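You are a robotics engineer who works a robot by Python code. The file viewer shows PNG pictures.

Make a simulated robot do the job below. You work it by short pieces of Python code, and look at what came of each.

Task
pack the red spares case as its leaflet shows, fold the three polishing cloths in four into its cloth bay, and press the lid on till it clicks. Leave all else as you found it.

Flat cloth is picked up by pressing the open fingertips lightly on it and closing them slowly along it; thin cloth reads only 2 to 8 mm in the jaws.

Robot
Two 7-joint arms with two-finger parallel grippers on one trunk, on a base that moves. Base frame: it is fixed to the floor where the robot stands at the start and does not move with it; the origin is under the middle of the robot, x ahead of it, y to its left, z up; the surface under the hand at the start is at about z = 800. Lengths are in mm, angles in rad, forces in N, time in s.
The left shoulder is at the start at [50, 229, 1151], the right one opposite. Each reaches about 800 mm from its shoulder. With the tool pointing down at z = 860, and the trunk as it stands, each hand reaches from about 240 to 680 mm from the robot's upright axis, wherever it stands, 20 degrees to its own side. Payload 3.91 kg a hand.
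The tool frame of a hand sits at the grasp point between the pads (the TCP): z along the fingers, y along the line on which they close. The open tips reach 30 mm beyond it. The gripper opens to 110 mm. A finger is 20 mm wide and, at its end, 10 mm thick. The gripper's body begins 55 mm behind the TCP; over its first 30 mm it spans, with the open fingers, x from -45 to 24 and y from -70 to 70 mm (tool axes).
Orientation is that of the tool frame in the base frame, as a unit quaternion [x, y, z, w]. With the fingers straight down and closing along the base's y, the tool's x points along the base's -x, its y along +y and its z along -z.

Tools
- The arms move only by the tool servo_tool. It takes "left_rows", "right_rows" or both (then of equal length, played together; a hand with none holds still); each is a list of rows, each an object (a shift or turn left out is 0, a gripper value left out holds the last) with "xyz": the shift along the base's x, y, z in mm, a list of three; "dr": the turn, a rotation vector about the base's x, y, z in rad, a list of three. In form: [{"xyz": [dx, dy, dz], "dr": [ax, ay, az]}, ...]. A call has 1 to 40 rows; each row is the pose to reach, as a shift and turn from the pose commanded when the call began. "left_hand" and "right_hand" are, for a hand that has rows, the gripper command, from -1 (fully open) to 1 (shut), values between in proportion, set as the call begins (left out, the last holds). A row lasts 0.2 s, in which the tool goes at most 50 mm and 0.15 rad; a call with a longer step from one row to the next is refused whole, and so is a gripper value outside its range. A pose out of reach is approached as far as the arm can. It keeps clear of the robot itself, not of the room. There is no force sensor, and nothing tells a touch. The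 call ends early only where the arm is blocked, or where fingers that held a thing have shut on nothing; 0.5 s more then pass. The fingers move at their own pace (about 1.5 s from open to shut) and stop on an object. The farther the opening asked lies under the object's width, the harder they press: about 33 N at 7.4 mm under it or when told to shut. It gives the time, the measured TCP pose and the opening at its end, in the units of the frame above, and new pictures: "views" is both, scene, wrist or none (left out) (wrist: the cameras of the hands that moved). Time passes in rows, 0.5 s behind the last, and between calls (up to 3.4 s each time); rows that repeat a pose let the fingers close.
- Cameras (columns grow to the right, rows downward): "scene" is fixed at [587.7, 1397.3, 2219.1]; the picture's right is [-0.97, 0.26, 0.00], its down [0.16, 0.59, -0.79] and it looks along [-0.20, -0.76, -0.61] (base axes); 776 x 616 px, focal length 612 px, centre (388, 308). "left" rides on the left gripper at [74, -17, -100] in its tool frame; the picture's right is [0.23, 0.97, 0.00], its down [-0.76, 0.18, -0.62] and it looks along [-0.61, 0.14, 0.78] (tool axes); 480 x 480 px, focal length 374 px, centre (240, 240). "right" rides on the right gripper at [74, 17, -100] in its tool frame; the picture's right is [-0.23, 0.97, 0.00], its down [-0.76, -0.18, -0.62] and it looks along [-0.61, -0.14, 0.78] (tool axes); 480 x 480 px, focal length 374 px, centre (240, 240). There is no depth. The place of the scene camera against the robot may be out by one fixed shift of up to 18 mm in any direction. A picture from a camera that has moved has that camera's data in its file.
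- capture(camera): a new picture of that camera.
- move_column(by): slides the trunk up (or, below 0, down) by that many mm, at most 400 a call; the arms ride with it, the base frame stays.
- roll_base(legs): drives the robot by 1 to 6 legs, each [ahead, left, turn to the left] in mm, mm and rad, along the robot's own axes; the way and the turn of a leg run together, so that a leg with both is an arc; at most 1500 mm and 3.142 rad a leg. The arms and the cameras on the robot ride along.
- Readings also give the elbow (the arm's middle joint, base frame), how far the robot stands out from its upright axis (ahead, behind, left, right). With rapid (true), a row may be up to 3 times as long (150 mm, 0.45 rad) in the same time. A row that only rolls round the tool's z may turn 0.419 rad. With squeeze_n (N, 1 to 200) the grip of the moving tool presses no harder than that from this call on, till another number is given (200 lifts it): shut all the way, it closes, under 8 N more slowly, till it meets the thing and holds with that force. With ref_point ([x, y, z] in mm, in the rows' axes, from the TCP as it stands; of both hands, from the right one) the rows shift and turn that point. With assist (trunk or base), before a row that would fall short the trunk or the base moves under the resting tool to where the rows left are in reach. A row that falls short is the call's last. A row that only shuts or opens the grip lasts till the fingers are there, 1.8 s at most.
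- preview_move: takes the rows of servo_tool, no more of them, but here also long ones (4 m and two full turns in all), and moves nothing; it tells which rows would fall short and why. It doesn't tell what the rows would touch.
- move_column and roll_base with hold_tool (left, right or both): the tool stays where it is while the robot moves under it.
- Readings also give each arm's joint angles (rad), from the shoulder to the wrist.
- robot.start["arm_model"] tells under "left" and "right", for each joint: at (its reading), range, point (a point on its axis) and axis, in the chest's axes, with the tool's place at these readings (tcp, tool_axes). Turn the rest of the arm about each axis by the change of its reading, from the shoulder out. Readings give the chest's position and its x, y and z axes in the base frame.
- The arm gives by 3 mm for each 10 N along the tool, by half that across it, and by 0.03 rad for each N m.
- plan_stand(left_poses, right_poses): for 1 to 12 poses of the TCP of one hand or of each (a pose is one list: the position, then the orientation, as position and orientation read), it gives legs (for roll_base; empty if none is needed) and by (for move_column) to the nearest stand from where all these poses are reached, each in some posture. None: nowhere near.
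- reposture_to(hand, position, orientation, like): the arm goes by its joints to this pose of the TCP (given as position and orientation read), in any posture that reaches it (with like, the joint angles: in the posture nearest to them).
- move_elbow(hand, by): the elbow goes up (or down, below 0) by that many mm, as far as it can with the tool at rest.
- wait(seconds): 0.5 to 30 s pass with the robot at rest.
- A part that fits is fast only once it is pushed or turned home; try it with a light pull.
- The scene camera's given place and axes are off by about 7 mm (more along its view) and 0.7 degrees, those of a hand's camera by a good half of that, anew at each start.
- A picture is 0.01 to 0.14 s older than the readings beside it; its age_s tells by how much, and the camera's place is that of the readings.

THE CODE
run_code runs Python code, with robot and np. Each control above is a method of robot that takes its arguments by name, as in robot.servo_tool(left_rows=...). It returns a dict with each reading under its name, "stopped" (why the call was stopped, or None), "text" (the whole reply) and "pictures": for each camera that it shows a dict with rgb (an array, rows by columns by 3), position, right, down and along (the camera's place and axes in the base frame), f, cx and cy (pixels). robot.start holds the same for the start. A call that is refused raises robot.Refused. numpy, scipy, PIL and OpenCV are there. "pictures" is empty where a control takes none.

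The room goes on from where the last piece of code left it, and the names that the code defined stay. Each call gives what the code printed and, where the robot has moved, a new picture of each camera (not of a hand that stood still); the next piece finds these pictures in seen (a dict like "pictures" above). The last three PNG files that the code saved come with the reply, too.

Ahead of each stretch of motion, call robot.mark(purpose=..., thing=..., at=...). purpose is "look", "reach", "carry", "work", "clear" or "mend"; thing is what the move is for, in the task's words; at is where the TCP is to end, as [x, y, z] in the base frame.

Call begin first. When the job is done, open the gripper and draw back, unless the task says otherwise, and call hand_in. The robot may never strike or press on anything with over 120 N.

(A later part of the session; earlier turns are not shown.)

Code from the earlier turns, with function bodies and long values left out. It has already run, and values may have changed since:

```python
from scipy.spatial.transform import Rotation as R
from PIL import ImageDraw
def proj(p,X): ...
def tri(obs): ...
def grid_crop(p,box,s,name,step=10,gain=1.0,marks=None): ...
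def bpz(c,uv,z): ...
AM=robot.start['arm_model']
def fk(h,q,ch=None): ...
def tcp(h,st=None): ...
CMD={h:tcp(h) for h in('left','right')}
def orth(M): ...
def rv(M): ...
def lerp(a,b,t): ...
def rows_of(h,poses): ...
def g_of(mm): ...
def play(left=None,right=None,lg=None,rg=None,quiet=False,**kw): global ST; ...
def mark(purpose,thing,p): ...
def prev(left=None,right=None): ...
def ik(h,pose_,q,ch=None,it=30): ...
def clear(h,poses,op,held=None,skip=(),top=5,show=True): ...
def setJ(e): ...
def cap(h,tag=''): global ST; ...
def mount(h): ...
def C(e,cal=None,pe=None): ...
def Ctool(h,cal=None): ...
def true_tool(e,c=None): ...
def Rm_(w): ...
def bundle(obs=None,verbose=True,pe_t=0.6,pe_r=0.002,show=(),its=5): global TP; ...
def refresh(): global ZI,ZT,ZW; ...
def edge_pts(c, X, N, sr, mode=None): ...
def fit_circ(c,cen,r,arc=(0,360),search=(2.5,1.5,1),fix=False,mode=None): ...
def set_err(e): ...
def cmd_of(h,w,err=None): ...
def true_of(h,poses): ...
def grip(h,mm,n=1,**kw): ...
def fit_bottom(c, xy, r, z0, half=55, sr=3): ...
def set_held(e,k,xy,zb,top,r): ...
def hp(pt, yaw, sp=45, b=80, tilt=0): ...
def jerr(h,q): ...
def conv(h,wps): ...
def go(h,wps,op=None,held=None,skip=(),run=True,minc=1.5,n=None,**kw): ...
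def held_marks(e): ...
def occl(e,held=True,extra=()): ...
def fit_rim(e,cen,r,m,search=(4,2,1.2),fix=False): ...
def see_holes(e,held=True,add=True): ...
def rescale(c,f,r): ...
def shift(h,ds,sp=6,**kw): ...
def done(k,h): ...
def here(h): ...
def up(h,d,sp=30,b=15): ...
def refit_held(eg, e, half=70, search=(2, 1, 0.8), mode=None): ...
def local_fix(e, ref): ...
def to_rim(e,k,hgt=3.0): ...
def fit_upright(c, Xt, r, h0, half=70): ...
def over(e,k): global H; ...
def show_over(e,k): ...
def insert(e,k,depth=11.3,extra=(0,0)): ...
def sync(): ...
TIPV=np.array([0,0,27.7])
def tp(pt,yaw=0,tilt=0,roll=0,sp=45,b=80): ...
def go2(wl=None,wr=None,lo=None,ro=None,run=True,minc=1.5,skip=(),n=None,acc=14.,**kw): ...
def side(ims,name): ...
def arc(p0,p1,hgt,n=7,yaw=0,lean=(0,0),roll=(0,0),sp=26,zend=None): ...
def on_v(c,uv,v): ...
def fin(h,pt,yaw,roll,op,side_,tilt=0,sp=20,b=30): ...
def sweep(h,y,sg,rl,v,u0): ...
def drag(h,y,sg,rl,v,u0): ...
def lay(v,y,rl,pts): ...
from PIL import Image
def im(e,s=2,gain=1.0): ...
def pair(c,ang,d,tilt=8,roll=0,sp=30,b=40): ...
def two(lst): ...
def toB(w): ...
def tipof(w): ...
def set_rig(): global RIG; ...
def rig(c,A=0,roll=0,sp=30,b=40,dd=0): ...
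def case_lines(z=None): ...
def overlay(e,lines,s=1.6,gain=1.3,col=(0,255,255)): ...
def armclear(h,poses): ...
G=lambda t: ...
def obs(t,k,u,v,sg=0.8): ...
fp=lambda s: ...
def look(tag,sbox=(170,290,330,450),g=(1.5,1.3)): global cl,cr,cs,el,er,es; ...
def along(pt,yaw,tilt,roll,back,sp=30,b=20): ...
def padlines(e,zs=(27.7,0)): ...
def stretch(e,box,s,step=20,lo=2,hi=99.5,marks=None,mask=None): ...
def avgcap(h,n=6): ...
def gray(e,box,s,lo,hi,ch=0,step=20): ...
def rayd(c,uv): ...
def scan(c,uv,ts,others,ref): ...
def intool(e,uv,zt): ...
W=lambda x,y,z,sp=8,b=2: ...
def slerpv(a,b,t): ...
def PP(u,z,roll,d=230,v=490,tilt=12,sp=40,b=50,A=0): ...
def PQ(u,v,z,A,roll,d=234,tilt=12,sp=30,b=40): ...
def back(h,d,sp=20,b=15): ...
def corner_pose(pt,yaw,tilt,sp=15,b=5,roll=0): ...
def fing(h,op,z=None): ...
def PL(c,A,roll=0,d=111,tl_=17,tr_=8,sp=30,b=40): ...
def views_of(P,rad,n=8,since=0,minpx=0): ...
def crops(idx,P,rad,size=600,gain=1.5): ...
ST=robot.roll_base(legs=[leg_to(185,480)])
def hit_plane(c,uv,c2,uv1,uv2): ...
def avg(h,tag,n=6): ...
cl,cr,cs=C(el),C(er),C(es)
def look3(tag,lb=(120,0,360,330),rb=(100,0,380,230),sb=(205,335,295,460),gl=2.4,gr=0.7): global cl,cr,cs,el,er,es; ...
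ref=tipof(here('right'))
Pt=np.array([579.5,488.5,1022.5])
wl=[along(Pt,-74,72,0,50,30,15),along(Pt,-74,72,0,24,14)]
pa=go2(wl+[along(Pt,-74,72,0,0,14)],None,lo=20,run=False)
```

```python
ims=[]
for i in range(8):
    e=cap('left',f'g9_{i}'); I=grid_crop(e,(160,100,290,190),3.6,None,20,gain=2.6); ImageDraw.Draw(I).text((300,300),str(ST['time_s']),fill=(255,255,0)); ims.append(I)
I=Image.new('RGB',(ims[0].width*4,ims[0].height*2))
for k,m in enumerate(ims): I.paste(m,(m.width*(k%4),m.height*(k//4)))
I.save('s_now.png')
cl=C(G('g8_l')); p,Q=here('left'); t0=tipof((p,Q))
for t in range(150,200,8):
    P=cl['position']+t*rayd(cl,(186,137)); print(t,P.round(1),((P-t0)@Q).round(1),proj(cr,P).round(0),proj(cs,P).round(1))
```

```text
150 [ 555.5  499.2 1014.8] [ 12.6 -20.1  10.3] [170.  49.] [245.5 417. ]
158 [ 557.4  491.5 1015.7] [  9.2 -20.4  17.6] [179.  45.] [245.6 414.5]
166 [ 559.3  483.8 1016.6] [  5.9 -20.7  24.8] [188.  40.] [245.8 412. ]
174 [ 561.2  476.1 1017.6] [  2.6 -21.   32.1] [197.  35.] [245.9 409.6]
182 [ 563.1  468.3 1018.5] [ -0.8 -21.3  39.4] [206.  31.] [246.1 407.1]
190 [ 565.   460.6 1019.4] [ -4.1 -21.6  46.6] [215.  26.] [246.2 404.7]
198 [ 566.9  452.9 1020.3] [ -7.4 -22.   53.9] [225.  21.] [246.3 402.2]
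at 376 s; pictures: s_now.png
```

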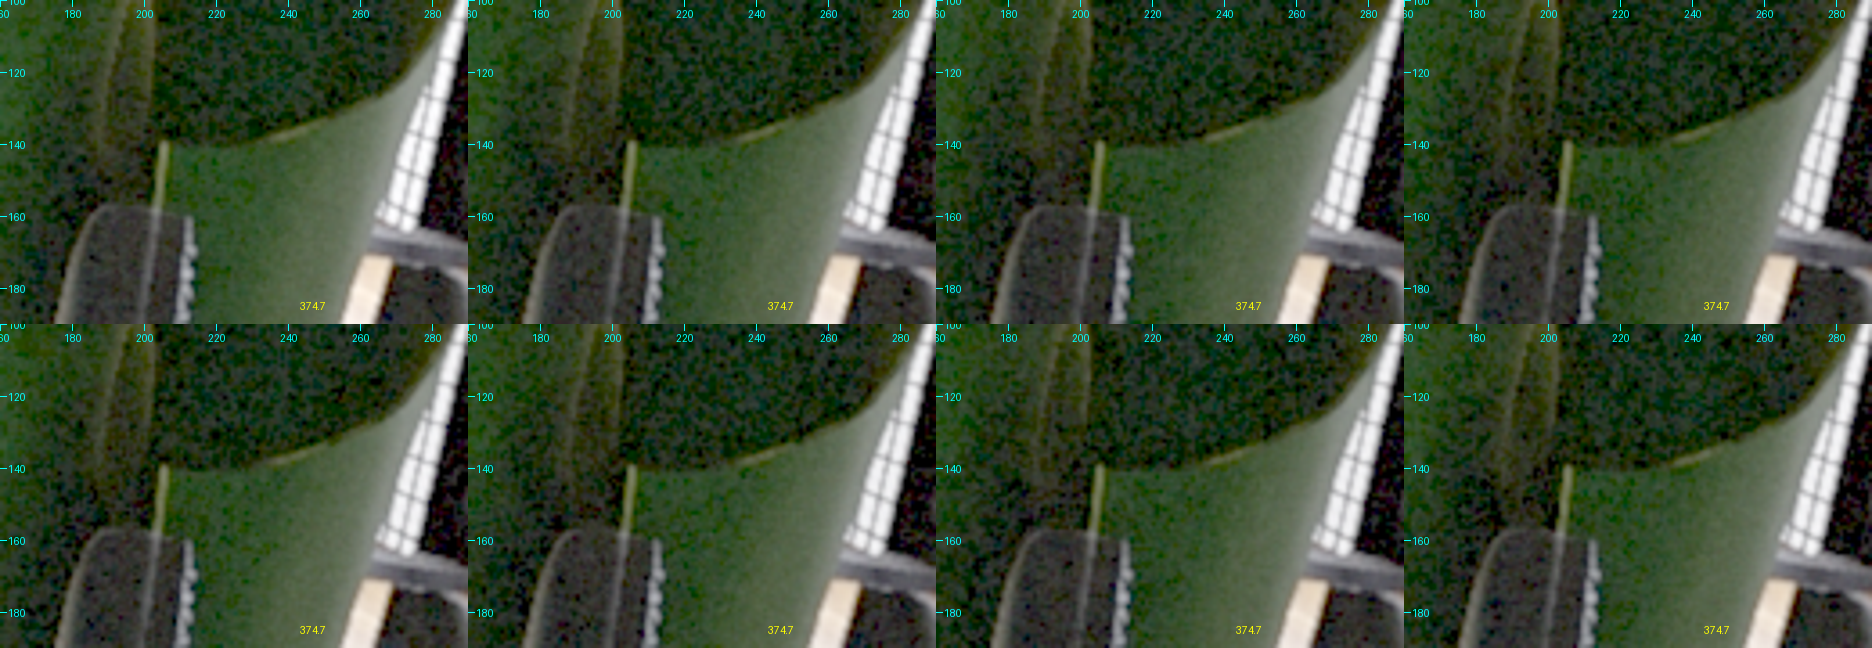

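```python
c7=C(G('g7_s')); cl=C(G('g9_7'))
for uv,z in(((238.3,416.2),1014.5),((235,415.3),1014),((232,414.3),1013),((229.8,411),1008),((228,406),1003)):
    P=bpz(c7,uv,z); print(uv,P.round(1),((P-t0)@Q).round(1),proj(cl,P).round(0))
c6=C(G('g7_l'))
def curve_match(c1,pts1,c2,poly2,ts):
    poly2=np.array(poly2,float); S=np.vstack([np.linspace(a,b,30) for a,b in zip(poly2,poly2[1:])])
    for uv in pts1:
        P=c1['position']+np.array(ts)[:,None]*rayd(c1,uv); q=proj(c2,P); d=np.linalg.norm(q[:,None]-S[None],axis=2).min(1); i=d.argmin(); print(uv,P[i].round(1),((P[i]-t0)@Q).round(1),d[i].round(1))
curve_match(cl,[(205,139),(220,140),(240,137),(255,131),(268,125),(290,95)],c6,[(212,133.5),(225,132),(235,128),(243,117),(249,98)],np.arange(130,260,1.))
print(cl['position'],c6['position'])
```

```text
(238.3, 416.2) [ 575.3  498.4 1014.5] [10.9 -1.3 16.3] [234. 144.]
(235, 415.3) [ 585.1  495.9 1014. ] [ 9.8  7.4 21.3] [253. 145.]
(232, 414.3) [ 594.5  492.6 1013. ] [ 9.  15.5 27.1] [270. 145.]
(229.8, 411) [ 606.3  477.7 1008. ] [ 8.3 22.7 45.4] [282. 133.]
(228, 406) [ 619.2  456.5 1003. ] [ 5.7 29.3 69.7] [288. 122.]
(205, 139) [ 556.7  520.1 1011.9] [ 21.4 -13.3  -7.6] 2.6
(220, 140) [ 568.1  501.8 1013.5] [13.5 -7.3 11.7] 0.1
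(240, 137) [ 573.7  507.8 1010.4] [17.7 -0.3  8.6] 0.0
(255, 131) [ 580.1  505.8 1007.4] [19.5  5.3 13. ] 0.1
(268, 125) [ 598.2  477.7 1005.7] [11.2 15.  44. ] 0.1
(290, 95) [631.4 428.2 988.7] [  9.8  33.3 103.1] 0.1
[519.83856177 643.94613121 997.43975122] [464.92572124 707.18945883 993.22210152]
at 376 s; pictures: none, as the robot has not moved
```

```python
Pt=np.array([597.,486,1022.5])
go2([along(Pt,-74,72,0,30,10)],[tp([575,450,1210],150,12,0,10)],n=9,lo=23)
```

```text
left 9 rows; clear: body-shelf 143@8, body-leaflet 163@8, cam-table 170@0
right 9 rows; clear: cam-leaflet 82@0, wrist-leaflet 126@0, neck-leaflet 134@0
hands apart 156
left t 377.7 at [ 583.5  542.  1040.2] err [-0.1  0.2 -0.4] [-0.1 -0.2 -0.2] open 22.7 elbow [ 390.  977. 1053.] q [ 1.22  1.06 -1.19  2.24  1.76 -0.49 -0.31]
right t 377.7 at [ 581.7  445.2 1238.5] err [ 0.1  0.4 -0.3] [ 0.2 -0.   0.1] open 1.8 elbow [ 445.  198. 1323.] q [ 2.38  0.26 -1.77  1.2   2.52 -1.87 -1.57]
at 378 s; pictures: scene, right, left
```

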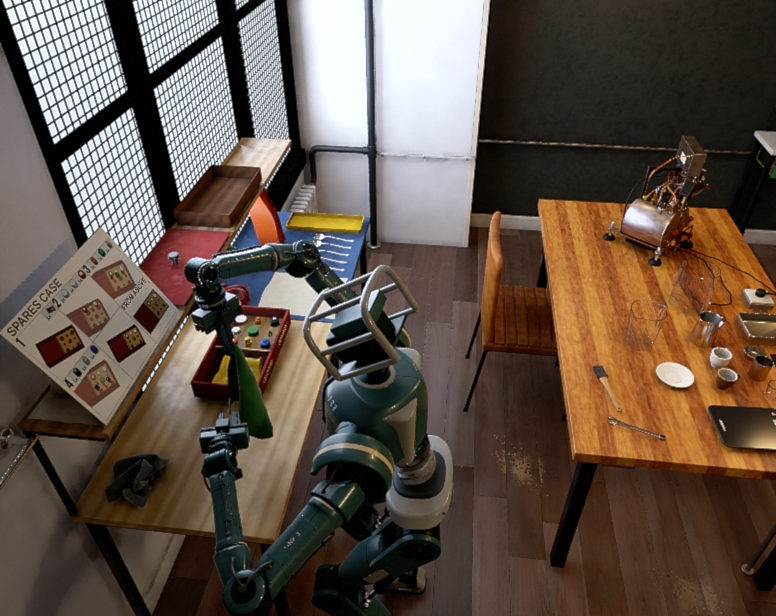

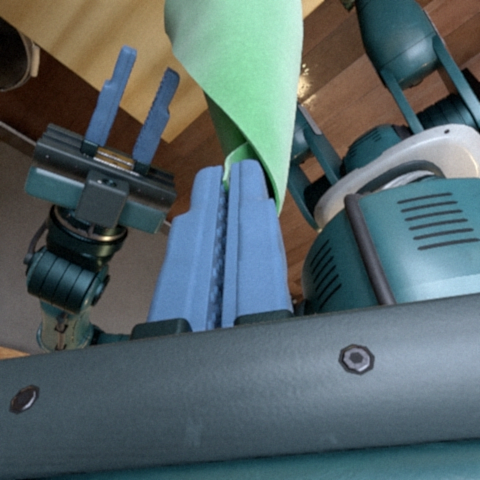

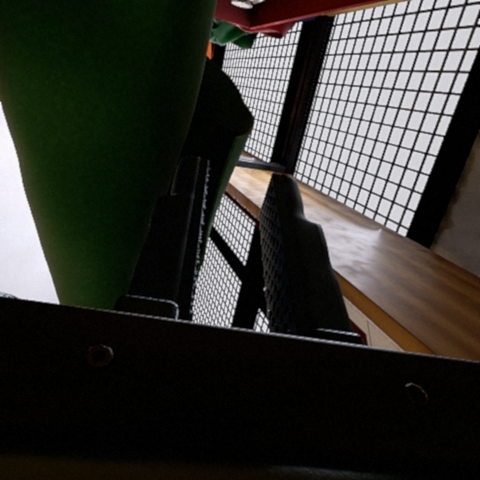

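```python
e0=dict(seen['left']); look3('g10',lb=(120,40,380,330))
p,Q=here('left'); t0=tipof((p,Q))
```

```text
at 378 s; pictures: s_now.png, w_now.png
```

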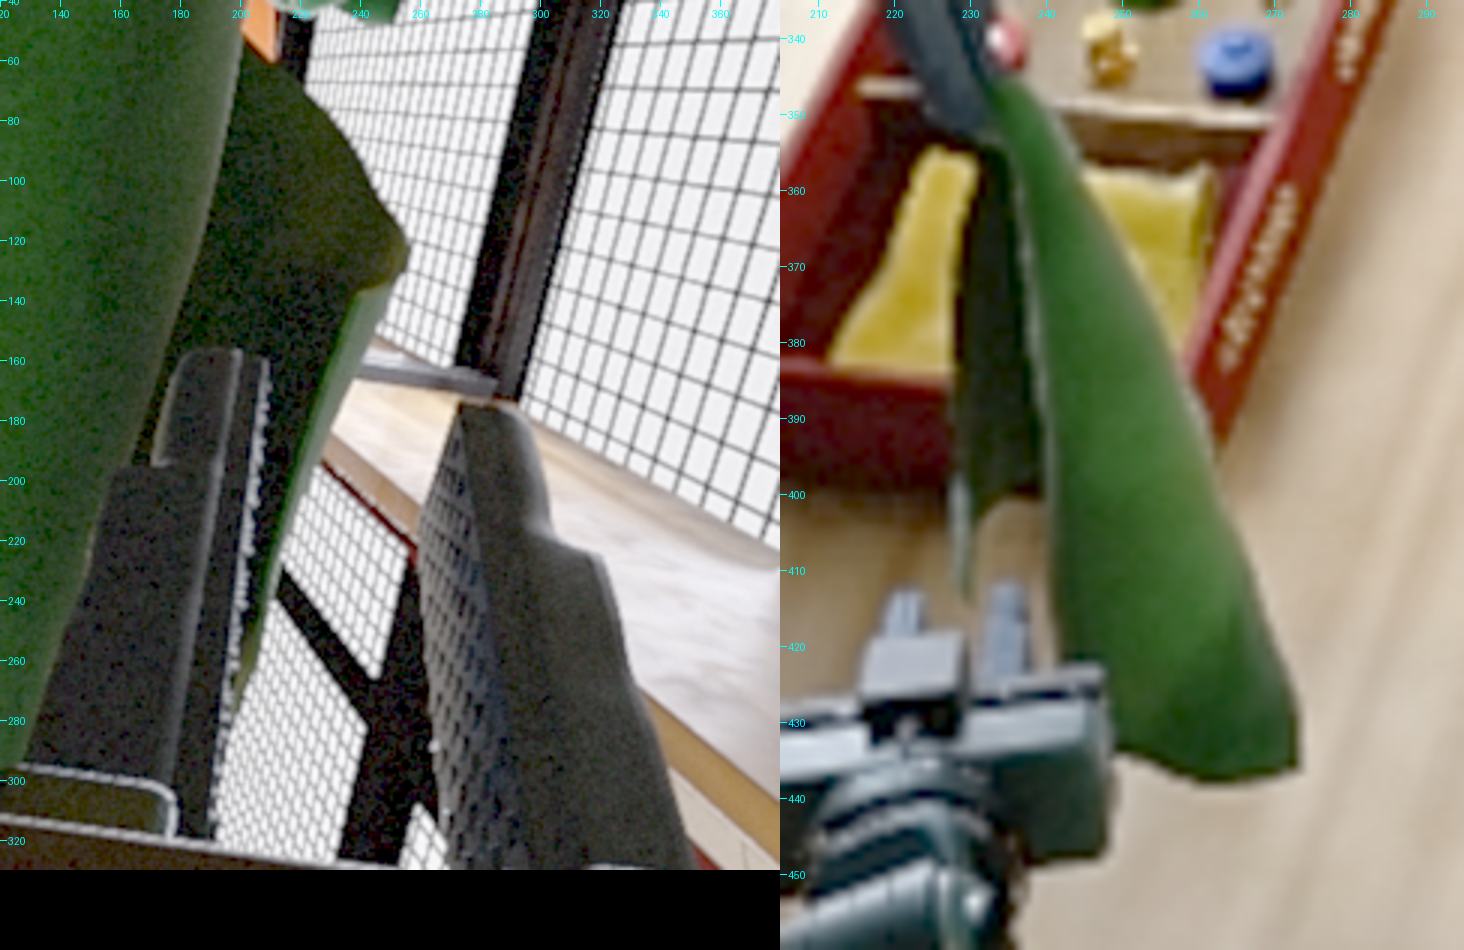

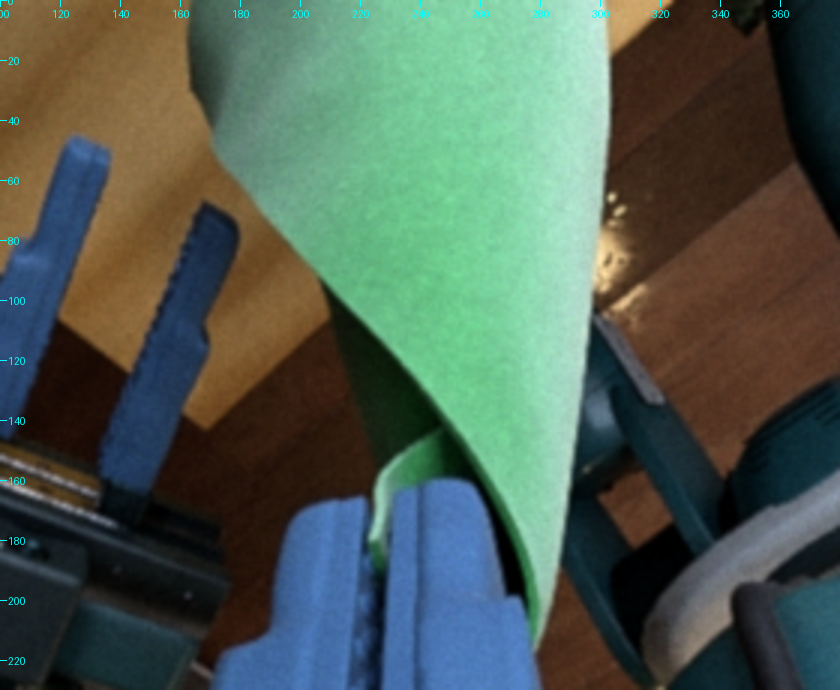

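```python
for t in range(150,190,5):
    P=cl['position']+t*rayd(cl,(238,137)); print(t,P.round(1),((P-t0)@Q).round(1),proj(cr,P).round(0),proj(cs,P).round(1))
X,res=tri([(cl,238,137),(cs,229.5+3,414.5)]); print(X,res,(X-t0)@Q)
```

```text
150 [ 589.8  507.4 1012.7] [16.3 -1.  11.6] [160.  45.] [231.9 418.8]
155 [ 591.6  502.8 1013.1] [14.4 -0.6 16.1] [162.  39.] [231.8 417.3]
160 [ 593.4  498.1 1013.6] [12.4 -0.1 20.7] [163.  33.] [231.7 415.8]
165 [ 595.2  493.5 1014. ] [10.4  0.3 25.3] [165.  27.] [231.6 414.3]
170 [ 597.   488.9 1014.5] [ 8.5  0.8 29.9] [167.  20.] [231.4 412.8]
175 [ 598.8  484.2 1014.9] [ 6.5  1.3 34.5] [169.  14.] [231.3 411.3]
180 [ 600.6  479.6 1015.4] [ 4.6  1.7 39. ] [172.   7.] [231.2 409.8]
185 [ 602.4  474.9 1015.8] [ 2.6  2.2 43.6] [174.   0.] [231.1 408.3]
[ 593.70054235  494.15508156 1013.80843122] [array([-2.6, -0.9]), array([-0.5,  0.1])] [10.96964579 -0.92379713 24.36540915]
at 378 s; pictures: none, as the robot has not moved
```

```python
go2([(p+Q@np.array([2.5,0,35.5]),Q,12,5)],None)
look3('g11',lb=(120,40,380,330))
```

```text
left 4 rows; clear: body-shelf 138@3, cam-table 158@3, body-leaflet 161@3
hands apart 146
left t 379.3 at [ 592.9  510.1 1027.5] err [-0.1  0.1  0.2] [-0.1 -0.2 -0.2] open 22.7 elbow [ 418.  955. 1044.] q [ 1.23  0.94 -1.25  2.2   1.58 -0.46 -0.16]
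at 380 s; pictures: scene, left, s_now.png, w_now.png
```

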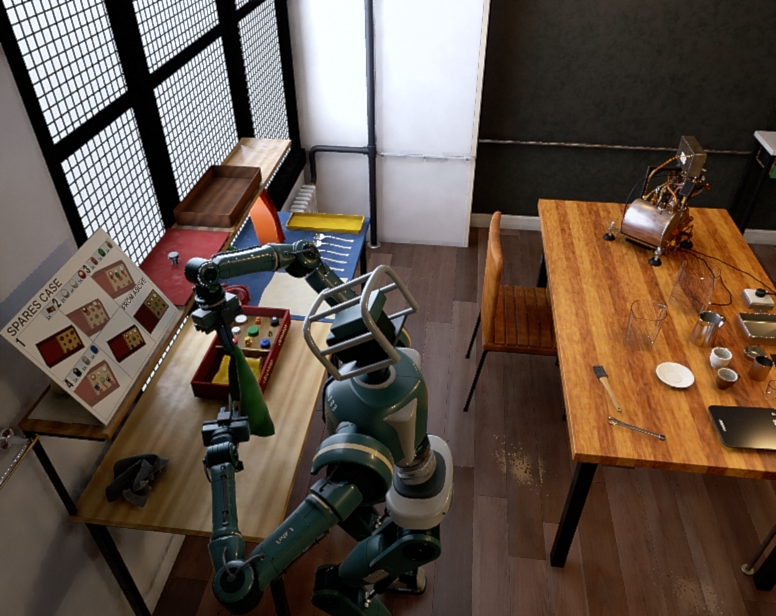

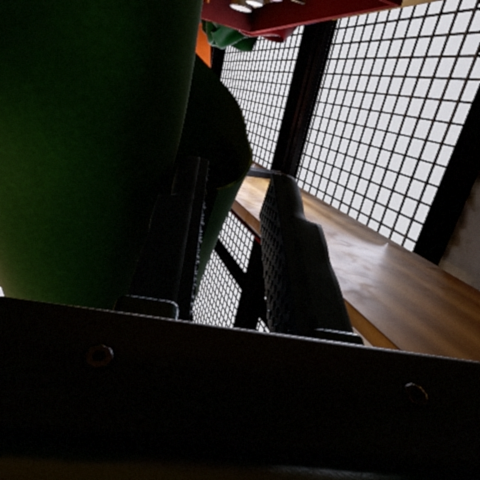

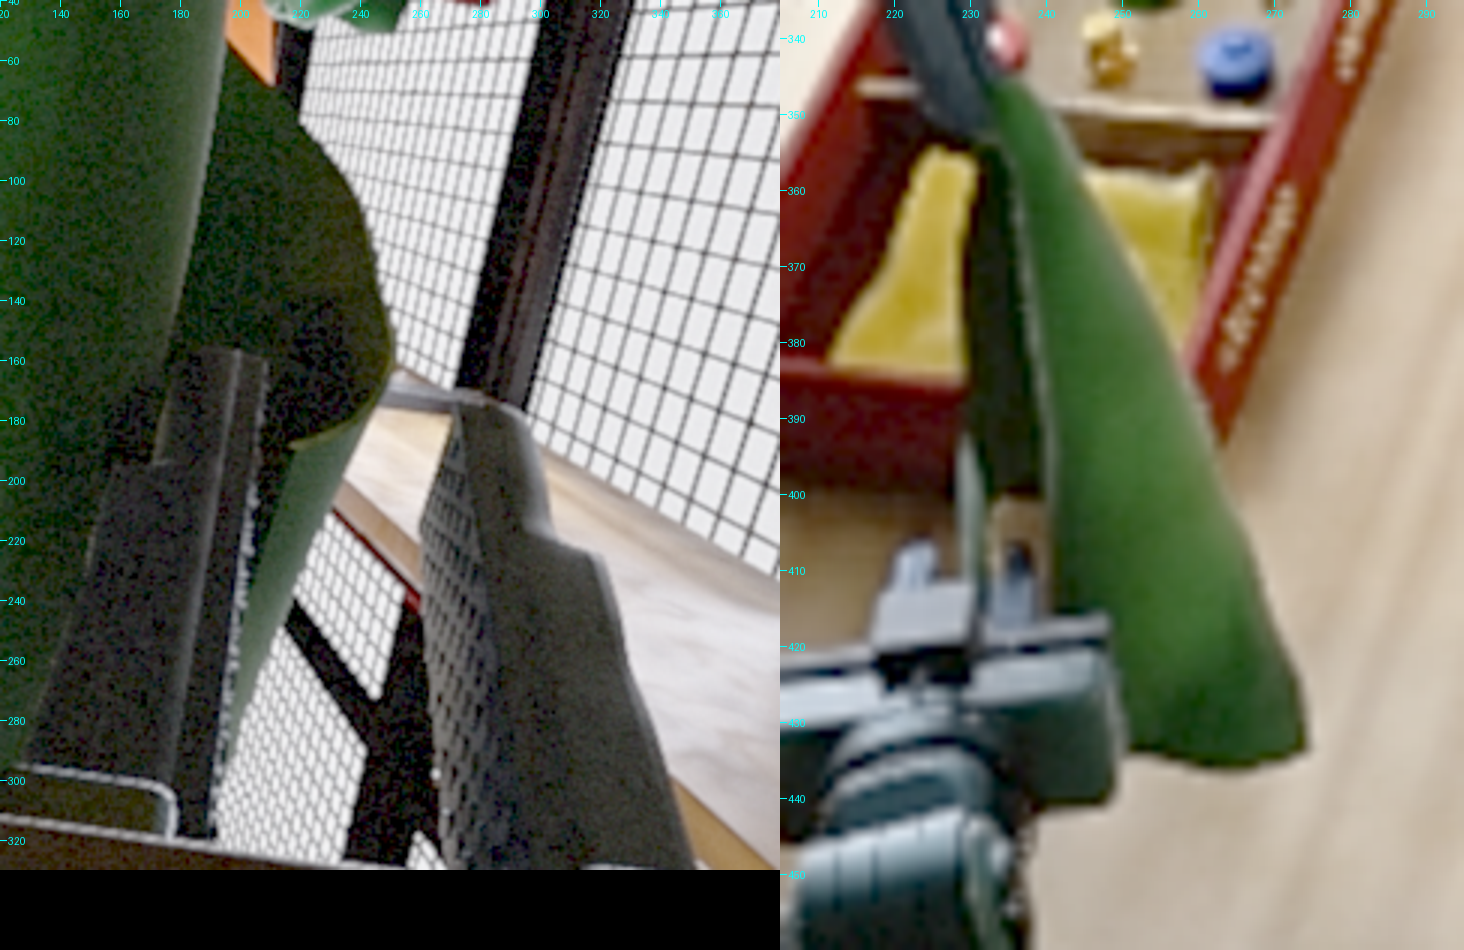

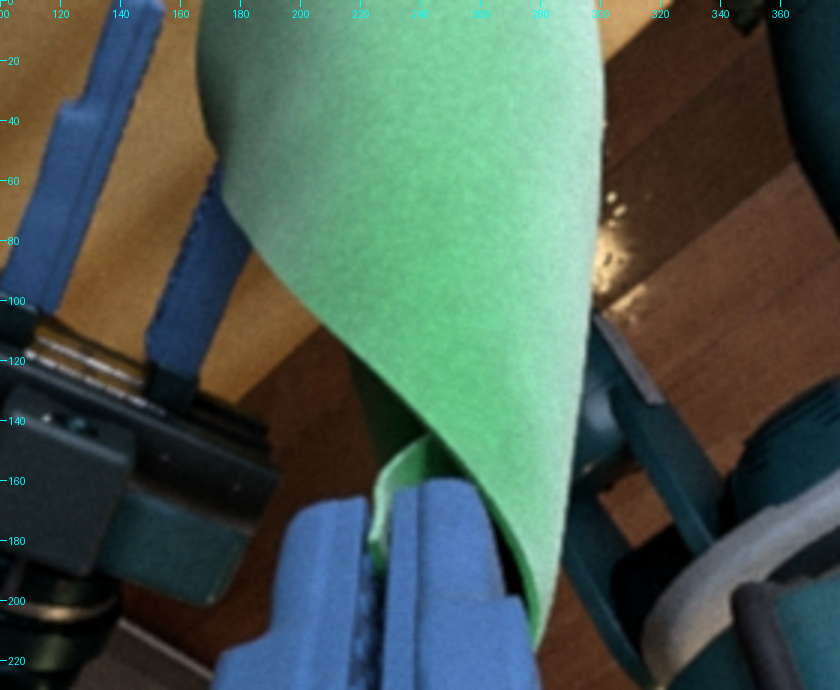

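```python
play(left=[CMD['left']],lg=0,squeeze_n=25)
tl,trr=tipof(here('left')),tipof(here('right')); print(tl,trr,np.linalg.norm(tl-trr))
def spread(c1,D1,yl,tl0,yr,tr0,t1=10):
    tl,trr=tipof(here('left')),tipof(here('right')); c0=(tl+trr)/2; d0=tl-trr; wl=[];wr=[]; c1=np.array(c1,float)
    for t in (.2,.4,.6,.8,1):
        c=c0+(c1-c0)*t; e=slerpv(d0,np.array([0,1.,0]),t); D=np.linalg.norm(d0)+(D1-np.linalg.norm(d0))*t**1.5
        wl.append(tp(c+e*D/2,yl+(-90-yl)*t,tl0+(t1-tl0)*t,0,35,30)); wr.append(tp(c-e*D/2,yr+(90-yr)*min(1,t*1.2),tr0+(t1-tr0)*t,0,35,30))
    return wl,wr
wl,wr=spread([565,490,1095],222,-74,72,150,12)
pa=go2(wl,wr,run=False)
for h in pa: armclear(h,pa[h])
```

```text
left t 380.5 at [ 592.9  511.1 1027. ] err [-0.1  1.  -0.3] [-0.1 -0.2 -0.2] open 1.8 elbow [ 418.  956. 1044.] q [ 1.23  0.94 -1.25  2.2   1.58 -0.46 -0.17]
[ 598.2288653   481.7144374  1018.42276524] [ 575.  450. 1210.] 195.56897146799216
left 13 rows; clear: body-shelf 127@5, body-leaflet 141@6, neck-shelf 164@7
right 13 rows; clear: cam-leaflet 106@0, wrist-leaflet 133@0, body-leaflet 134@3
hands apart 146
every row is in reach
left arm clear 169 @ 5 ik err 0.1 q end [ 1.89  0.69 -1.28  1.85  2.02 -1.79 -0.28] elbow [ 466.  899. 1189.]
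right arm clear 126 @ 0 ik err 0.3 q end [ 2.55  0.6  -2.11  1.84  2.43 -1.35 -0.59] elbow [ 390.   96. 1319.]
at 381 s; pictures: scene, left
```

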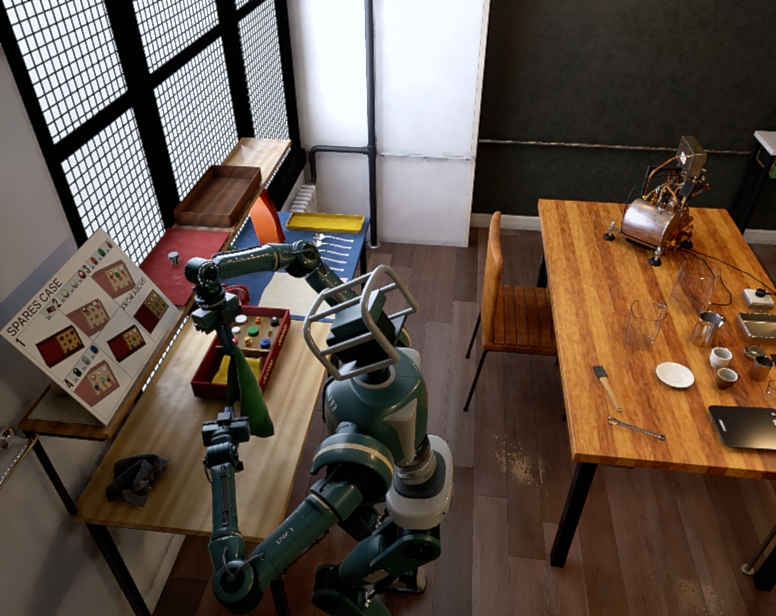

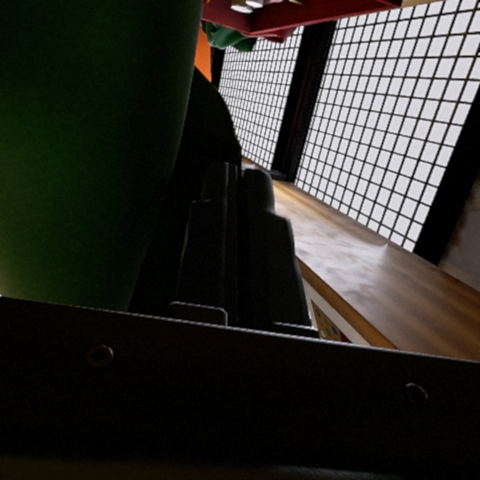

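```python
print(np.round(AM['right']['range'],2))
def spread2(c1,D1,yl,tl0,yr,tr0,yr1,tr1,t1=10,lead=1.7):
    tl,trr=tipof(here('left')),tipof(here('right')); c0=(tl+trr)/2; d0=tl-trr; wl=[];wr=[]; c1=np.array(c1,float)
    for s in np.linspace(0,1,9)[1:]:
        t=s**1.6; c=c0+(c1-c0)*t; e=slerpv(d0,np.array([0,1.,0]),t); D=np.linalg.norm(d0)+(D1-np.linalg.norm(d0))*t**1.5; k=min(1,s*lead)
        wl.append(tp(c+e*D/2,yl+(-90-yl)*t,tl0+(t1-tl0)*t,0,35,30)); wr.append(tp(c-e*D/2,yr+(yr1-yr)*k,tr0+(tr1-tr0)*k,0,35,30))
    return wl,wr
for y1 in(262,280):
    wl,wr=spread2([565,490,1095],205,-74,72,150,12,y1,-12,lead=1.3)
    pa=go2(wl,wr,run=False)
    for h in pa: armclear(h,pa[h])
```

```text
[[-1.15  2.97]
 [-0.4   2.57]
 [-2.57  2.57]
 [ 0.03  2.51]
 [-2.86  2.86]
 [-2.01  2.01]
 [-3.    3.  ]]
left 22 rows; clear: body-shelf 127@9, body-leaflet 141@11, cam-table 161@0
right 22 rows; clear: cam-leaflet 95@4, wrist-leaflet 133@0, body-leaflet 140@0
hands apart 111
right hand would fall short: row 19, 20, 21, 22 (row 19: joint 6, 7 at its end (1 is at the shoulder); short by 5.0 mm and 0.07 rad; another posture of the arm reaches the last pose; with assist the robot looks for a place from which the rows are in reach)
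left arm clear 169 @ 9 ik err 0.3 q end [ 1.9   0.67 -1.29  1.84  2.02 -1.78 -0.26] elbow [ 470.  893. 1191.]
right arm clear 125 @ 0 ik err 29.6 q end [ 1.57  0.53 -0.85  1.86  1.81 -2.01 -3.  ] elbow [ 509.  116. 1116.]
left 25 rows; clear: body-shelf 127@10, body-leaflet 141@12, cam-table 160@0
right 25 rows; clear: cam-leaflet 93@4, body-shelf 132@24, wrist-leaflet 133@0
hands apart 106
right hand would fall short: row 19, 20, 21, 22, 23, 24, 25 (row 19: joint 6, 7 at its end (1 is at the shoulder); short by 6.0 mm and 0.105 rad; another posture of the arm reaches the last pose; with assist the robot looks for a place from which the rows are in reach)
left arm clear 169 @ 11 ik err 0.3 q end [ 1.9   0.67 -1.29  1.84  2.02 -1.78 -0.26] elbow [ 470.  893. 1191.]
right arm clear 125 @ 0 ik err 95.0 q end [ 1.51  0.46 -0.78  1.79  1.83 -2.01 -3.  ] elbow [ 517.  133. 1102.]
at 382 s; pictures: scene
```

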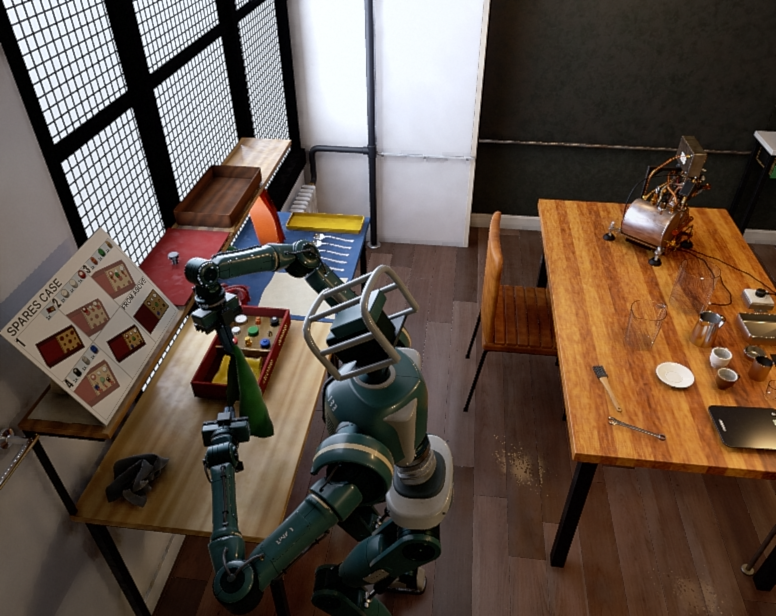

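```python
from scipy.interpolate import PchipInterpolator
def flip_path(q0,tip0,tip1,K,N=200):
    f=PchipInterpolator([k[0] for k in K],np.array([k[1:] for k in K]),axis=0); q=np.array(q0,float); out=[]; lo,hi=np.array(AM['right']['range']).T
    tipf=lambda q:(lambda r:(r[0]+r[1]@np.array(TIPV),r))(fk('right',q))
    off=tip0-tipf(q)[0]
    for t in np.linspace(0,1,N+1):
        q[4:]=f(t); T=tip0+(tip1-tip0)*(3*t*t-2*t**3)-off
        for _ in range(15):
            x,r=tipf(q); e=T-x
            if np.linalg.norm(e)<0.05: break
            J=np.cross(r[3][:4],x-r[2][:4]).T; q[:4]+=J.T@np.linalg.solve(J@J.T+4*np.eye(3),e); q[:4]=np.clip(q[:4],lo[:4],hi[:4])
        x,r=tipf(q); out.append((r[0]+off,orth(r[1]),q.copy(),r[2][3],r[2][5],np.linalg.norm(T-x)))
    return out
q0=np.array(ST['right_joint angles']); pc,Qc=CMD['right']; tip0=pc+Qc@np.array(TIPV)
K=[(0,*q0[4:]),(.33,1.5,-0.75,-2.0),(.5,0.95,0,-2.25),(.62,0.6,0.55,-2.4),(1,-0.75,1.5,-2.85)]
fp=flip_path(q0,tip0,np.array([580,430,1185.]),K)
for o in fp[::14]+[fp[-1]]: print(o[2].round(2),'dir',o[1][:,2].round(2),'x',o[1][:,0].round(2),'elb',o[3].round(0),'wr',o[4].round(0),round(o[5],1))
ang=np.r_[0,np.cumsum([np.linalg.norm(rv(b[1]@a[1].T)) for a,b in zip(fp,fp[1:])])]; print(ang[-1])
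```

```text
[ 2.38  0.26 -1.77  1.2   2.52 -1.87 -1.57] dir [-0.18  0.11 -0.98] x [ 0.85 -0.49 -0.21] elb [ 445.  198. 1323.] wr [ 615.  424. 1425.] 0.0
[ 2.49  0.35 -1.74  1.47  2.31 -1.67 -1.66] dir [ 0.15  0.09 -0.98] x [ 0.93 -0.34  0.11] elb [ 417.  170. 1339.] wr [ 544.  428. 1426.] 0.0
[ 2.58  0.46 -1.73  1.76  2.1  -1.44 -1.74] dir [ 0.45  0.14 -0.88] x [ 0.89 -0.13  0.43] elb [ 388.  137. 1345.] wr [ 479.  417. 1403.] 0.0
[ 2.65  0.6  -1.76  2.03  1.88 -1.2  -1.84] dir [ 0.65  0.26 -0.72] x [0.73 0.07 0.68] elb [ 364.   99. 1338.] wr [ 436.  389. 1365.] 0.0
[ 2.68  0.75 -1.84  2.23  1.66 -0.94 -1.93] dir [ 0.72  0.43 -0.55] x [0.51 0.2  0.83] elb [ 345.   60. 1317.] wr [ 421.  351. 1326.] 0.0
[ 2.68  0.9  -1.95  2.35  1.44 -0.67 -2.03] dir [ 0.7   0.6  -0.39] x [0.3  0.24 0.92] elb [ 332.   26. 1287.] wr [ 425.  312. 1288.] 0.0
[ 2.64  1.03 -2.08  2.4   1.21 -0.37 -2.13] dir [ 0.61  0.76 -0.22] x [0.09 0.21 0.97] elb [ 326.   -0. 1252.] wr [ 445.  276. 1251.] 0.0
[ 2.57  1.11 -2.2   2.37  0.98 -0.05 -2.24] dir [ 0.48  0.88 -0.08] x [-0.12  0.16  0.98] elb [ 326.  -13. 1227.] wr [ 475.  249. 1217.] 0.0
[ 2.5   1.1  -2.27  2.26  0.78  0.29 -2.33] dir [0.3  0.95 0.  ] x [-0.34  0.1   0.94] elb [ 336.  -12. 1221.] wr [ 514.  230. 1196.] 0.0
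[ 2.46  1.03 -2.3   2.1   0.57  0.58 -2.41] dir [ 0.11  0.99 -0.02] x [-0.58  0.08  0.81] elb [ 353.   -0. 1230.] wr [ 555.  219. 1198.] 0.0
[ 2.45  0.93 -2.27  1.93  0.34  0.82 -2.5 ] dir [-0.05  0.99 -0.16] x [-0.81  0.05  0.58] elb [ 369.   17. 1248.] wr [ 590.  220. 1227.] 0.0
[ 2.46  0.82 -2.21  1.77  0.11  1.03 -2.58] dir [-0.16  0.91 -0.39] x [-0.95 -0.04  0.3 ] elb [ 384.   42. 1270.] wr [ 614.  235. 1274.] 0.0
[ 2.48  0.7  -2.12  1.63 -0.14  1.22 -2.66] dir [-0.18  0.74 -0.65] x [-0.98 -0.2   0.04] elb [ 395.   72. 1294.] wr [ 619.  270. 1328.] 0.0
[ 2.5   0.58 -2.01  1.57 -0.4   1.37 -2.75] dir [-0.1   0.51 -0.85] x [-0.9  -0.41 -0.14] elb [ 401.  103. 1315.] wr [ 602.  320. 1372.] 0.0
[ 2.53  0.48 -1.91  1.58 -0.67  1.48 -2.83] dir [ 0.07  0.25 -0.97] x [-0.75 -0.63 -0.22] elb [ 401.  131. 1333.] wr [ 565.  376. 1396.] 0.0
[ 2.54  0.46 -1.88  1.6  -0.75  1.5  -2.85] dir [ 0.13  0.18 -0.97] x [-0.69 -0.69 -0.22] elb [ 400.  138. 1337.] wr [ 551.  391. 1398.] 0.0
5.209940550447286
at 382 s; pictures: none, as the robot has not moved
```

```python
def rows_from(fp,step=0.14):
    ang=np.r_[0,np.cumsum([max(np.linalg.norm(rv(b[1]@a[1].T)),np.linalg.norm(b[0]-a[0])*0.15/45) for a,b in zip(fp,fp[1:])])]
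    n=int(np.ceil(ang[-1]/step)); out=[]
    for s in np.linspace(0,ang[-1],n+1)[1:]:
        x=np.interp(s,ang,np.arange(len(fp))); i=min(int(x),len(fp)-2); out.append(lerp(fp[i][:2],fp[i+1][:2],x-i)[:2])
    return out
fp=flip_path(q0,tip0,np.array([640,440,1165.]),K)
rr=rows_from(fp); print(len(rr)); prev(right=rr)
for o in fp[::25]: print(o[2].round(2),'dir',o[1][:,2].round(2),'elb',o[3].round(0),'wr',o[4].round(0),round(o[5],1))
print(clear('right',rr,2,None,(),top=3))
```

```text
36
right hand would fall short: row 24, 25, 26, 27, 28, 29, 30, 31, 32, 33, 34, 35, 36 (row 24: joint 3, 7 at its end (1 is at the shoulder); short by 1.0 mm and 0.698 rad; another posture of the arm reaches the last pose; with assist the robot looks for a place from which the rows are in reach)
[ 2.38  0.26 -1.77  1.2   2.52 -1.87 -1.57] dir [-0.18  0.11 -0.98] elb [ 445.  198. 1323.] wr [ 615.  424. 1425.] 0.0
[ 2.56  0.43 -1.73  1.69  2.14 -1.49 -1.73] dir [ 0.39  0.12 -0.91] elb [ 396.  145. 1344.] wr [ 495.  422. 1409.] 0.0
[ 2.65  0.67 -1.81  2.12  1.75 -1.05 -1.89] dir [ 0.69  0.35 -0.63] elb [ 358.   81. 1328.] wr [ 435.  372. 1342.] 0.0
[ 2.63  0.9  -2.01  2.32  1.35 -0.56 -2.07] dir [ 0.68  0.64 -0.36] elb [ 341.   25. 1280.] wr [ 449.  305. 1275.] 0.0
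[ 2.52  1.03 -2.21  2.27  0.95  0.   -2.25] dir [ 0.48  0.87 -0.11] elb [ 345.    1. 1239.] wr [ 504.  255. 1214.] 0.0
[ 2.41  0.93 -2.3   1.99  0.58  0.57 -2.41] dir [ 0.16  0.98 -0.07] elb [ 375.   18. 1242.] wr [ 585.  228. 1196.] 0.0
[ 2.38  0.74 -2.24  1.66  0.17  0.97 -2.56] dir [-0.08  0.93 -0.36] elb [ 408.   60. 1269.] wr [ 648.  239. 1251.] 0.0
[ 2.39  0.53 -2.1   1.41 -0.27  1.3  -2.71] dir [-0.13  0.64 -0.76] elb [ 431.  117. 1299.] wr [ 665.  302. 1333.] 0.0
[ 2.42  0.35 -1.94  1.38 -0.75  1.5  -2.85] dir [ 0.09  0.19 -0.98] elb [ 435.  169. 1323.] wr [ 621.  398. 1378.] 0.0
36 rows; clear: body-leaflet 73@33, body-shelf 73@31, wrist-leaflet 79@29
73.09111641824575
at 382 s; pictures: scene
```

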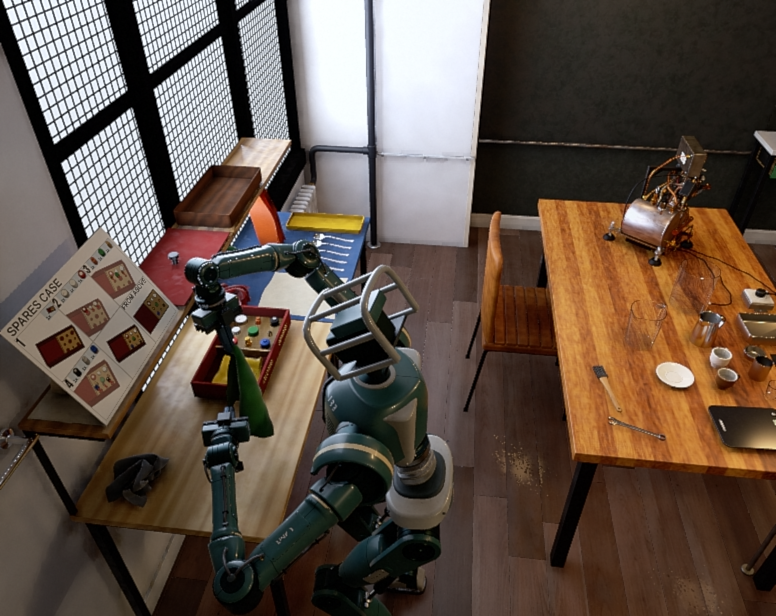

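```python
def biased(fp,deg):
    out=[]; N=len(fp)-1
    for i,o in enumerate(fp):
        t=i/N; w=np.exp(-((t-.5)/.2)**2); ax=np.cross(fp[N//2][1][:,2],[0,0,1.]); ax/=np.linalg.norm(ax)
        M=R.from_rotvec(ax*np.radians(deg)*w).as_matrix(); tip=o[0]+o[1]@np.array(TIPV); Q=M@o[1]; out.append((tip-Q@np.array(TIPV),Q))
    return out
def simq(h,rr,q=None):
    q=np.array(ST[h+'_joint angles']) if q is None else q; out=[]
    for w in rr: q,e=ik(h,w,q); out.append((q.copy(),e))
    return out
for deg in(-6,-3,3,6,9,12,16,20,25):
    rr=rows_from(biased(fp,deg)); r_=robot.preview_move(right_rows=rows_of('right',rr[:40])); s=simq('right',rr)
    print(deg,len(rr),r_['text'][:230].replace('\n',' '),'| own',s[-1][0].round(2),round(max(x[1] for x in s),1))
```

```text
-6 36 right hand would fall short: row 17, 18, 19, 20, 21, 22, 23, 24 (row 17: joint 7 at its end (1 is at the shoulder); short by 4.0 mm and 0.07 rad; another posture of the arm reaches the last pose; with assist the robot looks for a  | own [ 1.84  0.3  -1.02  1.38  1.73 -2.01  0.56] 607.3
-3 36 right hand would fall short: row 24, 25, 26, 27, 28, 29, 30, 31, 32, 33, 34, 35, 36 (row 24: joint 3, 7 at its end (1 is at the shoulder); short by 1.0 mm and 0.716 rad; another posture of the arm reaches the last pose; with assis | own [ 1.84  0.3  -1.02  1.38  1.73 -2.01  0.56] 606.9
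3 37 right hand would fall short: row 25, 26, 27, 28, 29, 30, 31, 32, 33, 34, 35, 36, 37 (row 25: joint 3, 7 at its end (1 is at the shoulder); short by 2.0 mm and 0.646 rad; another posture of the arm reaches the last pose; with assis | own [ 2.59  0.26 -2.22  1.38 -0.51  1.39 -3.  ] 0.3
6 37 right hand would fall short: row 25, 26, 27, 28, 29, 30, 31, 32, 33, 34, 35, 36, 37 (row 25: joint 3, 7 at its end (1 is at the shoulder); short by 2.0 mm and 0.611 rad; another posture of the arm reaches the last pose; with assis | own [ 2.56  0.29 -2.16  1.38 -0.56  1.41 -2.97] 0.1
9 37 right hand would fall short: row 24, 25, 26, 27, 28, 29, 30, 31, 32, 33, 34, 35, 36, 37 (row 24: joint 3, 7 at its end (1 is at the shoulder); short by 1.0 mm and 0.663 rad; another posture of the arm reaches the last pose; with a | own [ 2.38  0.36 -1.88  1.38 -0.8   1.53 -2.82] 0.0
12 37 right hand would fall short: row 24, 25, 26, 27, 28, 29, 30, 31, 32, 33, 34, 35, 36, 37 (row 24: joint 3, 7 at its end (1 is at the shoulder); short by 2.0 mm and 0.611 rad; another posture of the arm reaches the last pose; with a | own [ 2.22  0.39 -1.62  1.38 -0.99  1.65 -2.72] 0.1
16 38 right hand would fall short: row 25, 26, 27, 28, 29, 30, 31, 32, 33, 34, 35, 36, 37, 38 (row 25: joint 3, 7 at its end (1 is at the shoulder); short by 1.0 mm and 0.576 rad; another posture of the arm reaches the last pose; with a | own [ 2.03  0.38 -1.34  1.38 -1.18  1.81 -2.64] 0.2
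20 38 right hand would fall short: row 25, 26, 27, 28, 29, 30, 31, 32, 33, 34, 35, 36, 37, 38 (row 25: joint 3, 7 at its end (1 is at the shoulder); short by 2.0 mm and 0.524 rad; another posture of the arm reaches the last pose; with a | own [ 1.91  0.34 -1.14  1.38 -1.32  1.93 -2.59] 0.3
25 39 right hand would fall short: row 26, 27, 28, 29, 30, 31, 32, 33, 34, 35, 36, 37, 38, 39 (row 26: joint 3, 7 at its end (1 is at the shoulder); short by 2.0 mm and 0.454 rad; another posture of the arm reaches the last pose; with a | own [ 1.84  0.3  -1.02  1.38 -1.41  2.01 -2.58] 0.3
at 382 s; pictures: scene
```

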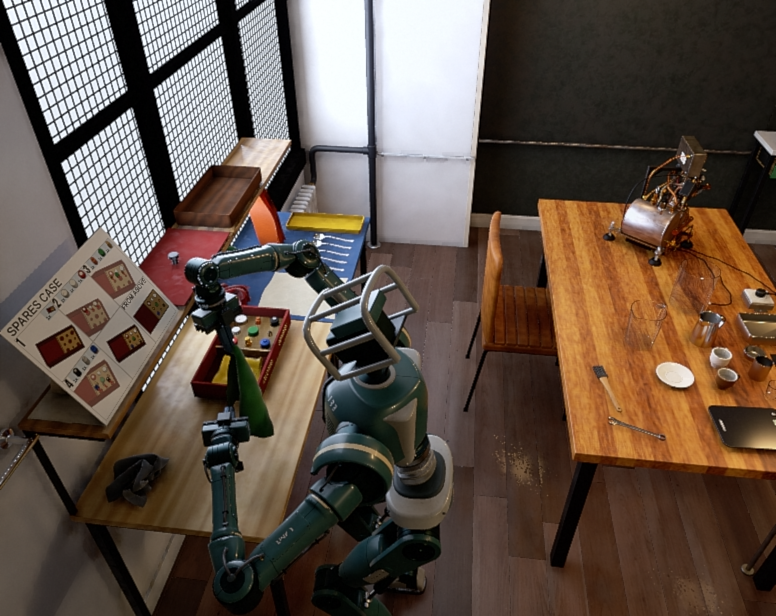

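```python
def tryK(K,tip1,biases):
    fp=flip_path(q0,tip0,np.array(tip1,float),K)
    for deg in biases:
        rr=rows_from(biased(fp,deg),0.148); k=int(np.ceil(len(rr)/40)); r_=robot.preview_move(right_rows=rows_of('right',rr[::-1][::k][::-1])); s=simq('right',rr)
        print(deg,len(rr),r_['text'][:200].replace('\n',' '),'| own',s[-1][0].round(2),round(max(x[1] for x in s),1))
    return fp
K2=[(0,*q0[4:]),(.33,1.5,-0.75,-1.6),(.5,0.95,0,-1.6),(.62,0.5,0.55,-1.65),(1,-0.8,1.5,-2.6)]
fp2=tryK(K2,[640,440,1165],(-12,-8,-4,0,4,8,14))
```

```text
-12 34 right hand would fall short: row 16, 17, 18, 19, 20, 21, 22, 23, 24, 25, 26 (row 16: joint 7 at its end (1 is at the shoulder); short by 2.0 mm and 0.052 rad; another posture of the arm reaches the la | own [ 1.88  0.01 -0.95  0.8   1.7  -2.01 -3.  ] 554.1
-8 34 right hand would fall short: row 16, 17, 18, 19, 20, 21, 22, 23, 24, 25, 26 (row 16: joint 7 at its end (1 is at the shoulder); short by 4.0 mm and 0.052 rad; another posture of the arm reaches the la | own [ 1.88  0.01 -0.95  0.8   1.7  -2.01 -3.  ] 554.2
-4 34 right hand would fall short: row 16, 17, 18, 19, 20, 21, 22, 23, 24, 25, 26 (row 16: joint 7 at its end (1 is at the shoulder); short by 2.0 mm and 0.052 rad; another posture of the arm reaches the la | own [ 1.88  0.01 -0.95  0.8   1.7  -2.01 -3.  ] 554.3
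0 35 right hand would fall short: row 27, 28, 29, 30, 31, 32, 33, 34, 35 (row 27: joint 3, 7 at its end (1 is at the shoulder); short by 1.0 mm and 0.96 rad; another posture of the arm reaches the last pos | own [ 1.88  0.01 -0.94  0.8   1.7  -2.01 -3.  ] 553.8
4 35 right hand would fall short: row 27, 28, 29, 30, 31, 32, 33, 34, 35 (row 27: joint 3, 7 at its end (1 is at the shoulder); short by 1.0 mm and 0.977 rad; another posture of the arm reaches the last po | own [ 2.64  0.23 -2.28  1.4  -0.48  1.35 -2.8 ] 0.1
8 36 right hand would fall short: row 28, 29, 30, 31, 32, 33, 34, 35, 36 (row 28: joint 3, 7 at its end (1 is at the shoulder); short by 2.0 mm and 0.96 rad; another posture of the arm reaches the last pos | own [ 2.44  0.35 -1.94  1.41 -0.78  1.49 -2.61] 0.1
14 36 right hand would fall short: row 28, 29, 30, 31, 32, 33, 34, 35, 36 (row 28: joint 3, 7 at its end (1 is at the shoulder); short by 2.0 mm and 0.96 rad; another posture of the arm reaches the last pos | own [ 2.13  0.39 -1.47  1.41 -1.12  1.73 -2.44] 0.1
at 382 s; pictures: scene
```

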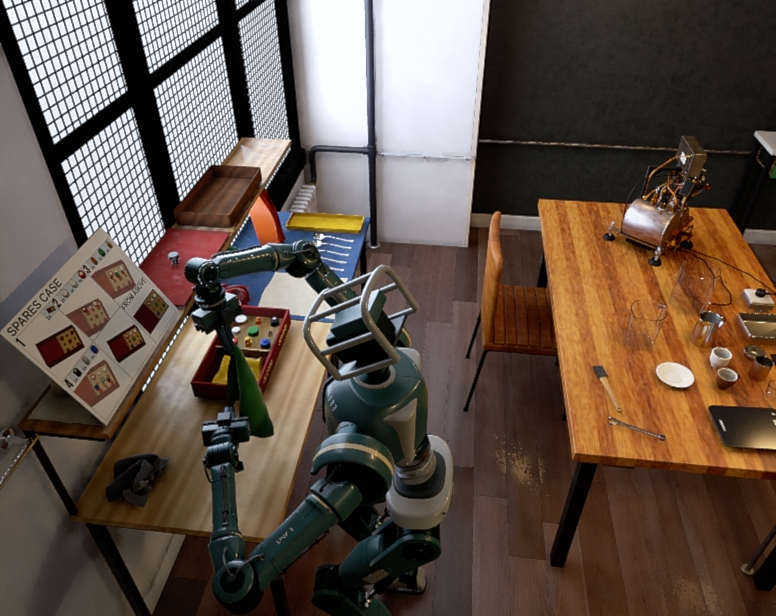

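```python
fp=flip_path(q0,tip0,np.array([630,440,1165.]),K)
i1=84; print(fp[i1][2].round(2))
rr=rows_from(fp[:i1+1],0.145); prev(right=rr); clear('right',rr,2,None,(),top=3)
mark('work','green polishing cloth: unwind the held edge',fp[i1][0])
play(right=rr)
look('g12',(190,290,330,470),g=(2.2,1.0))
```

```text
[ 2.6   0.98 -2.09  2.34  1.21 -0.37 -2.13]
every row is in reach
15 rows; clear: cam-leaflet 114@0, body-leaflet 151@0, wrist-leaflet 156@0
right t 385.0 at [ 579.8  424.  1200.6] err [-0.1 -0.2 -0.4] [ 0.3 -0.1  0.2] open 1.8 elbow [ 366.   -0. 1215.] q [ 2.29  1.04 -1.74  2.35  1.26 -0.53 -2.27]
at 386 s; pictures: scene, right, w_now.png, s_now.png
```

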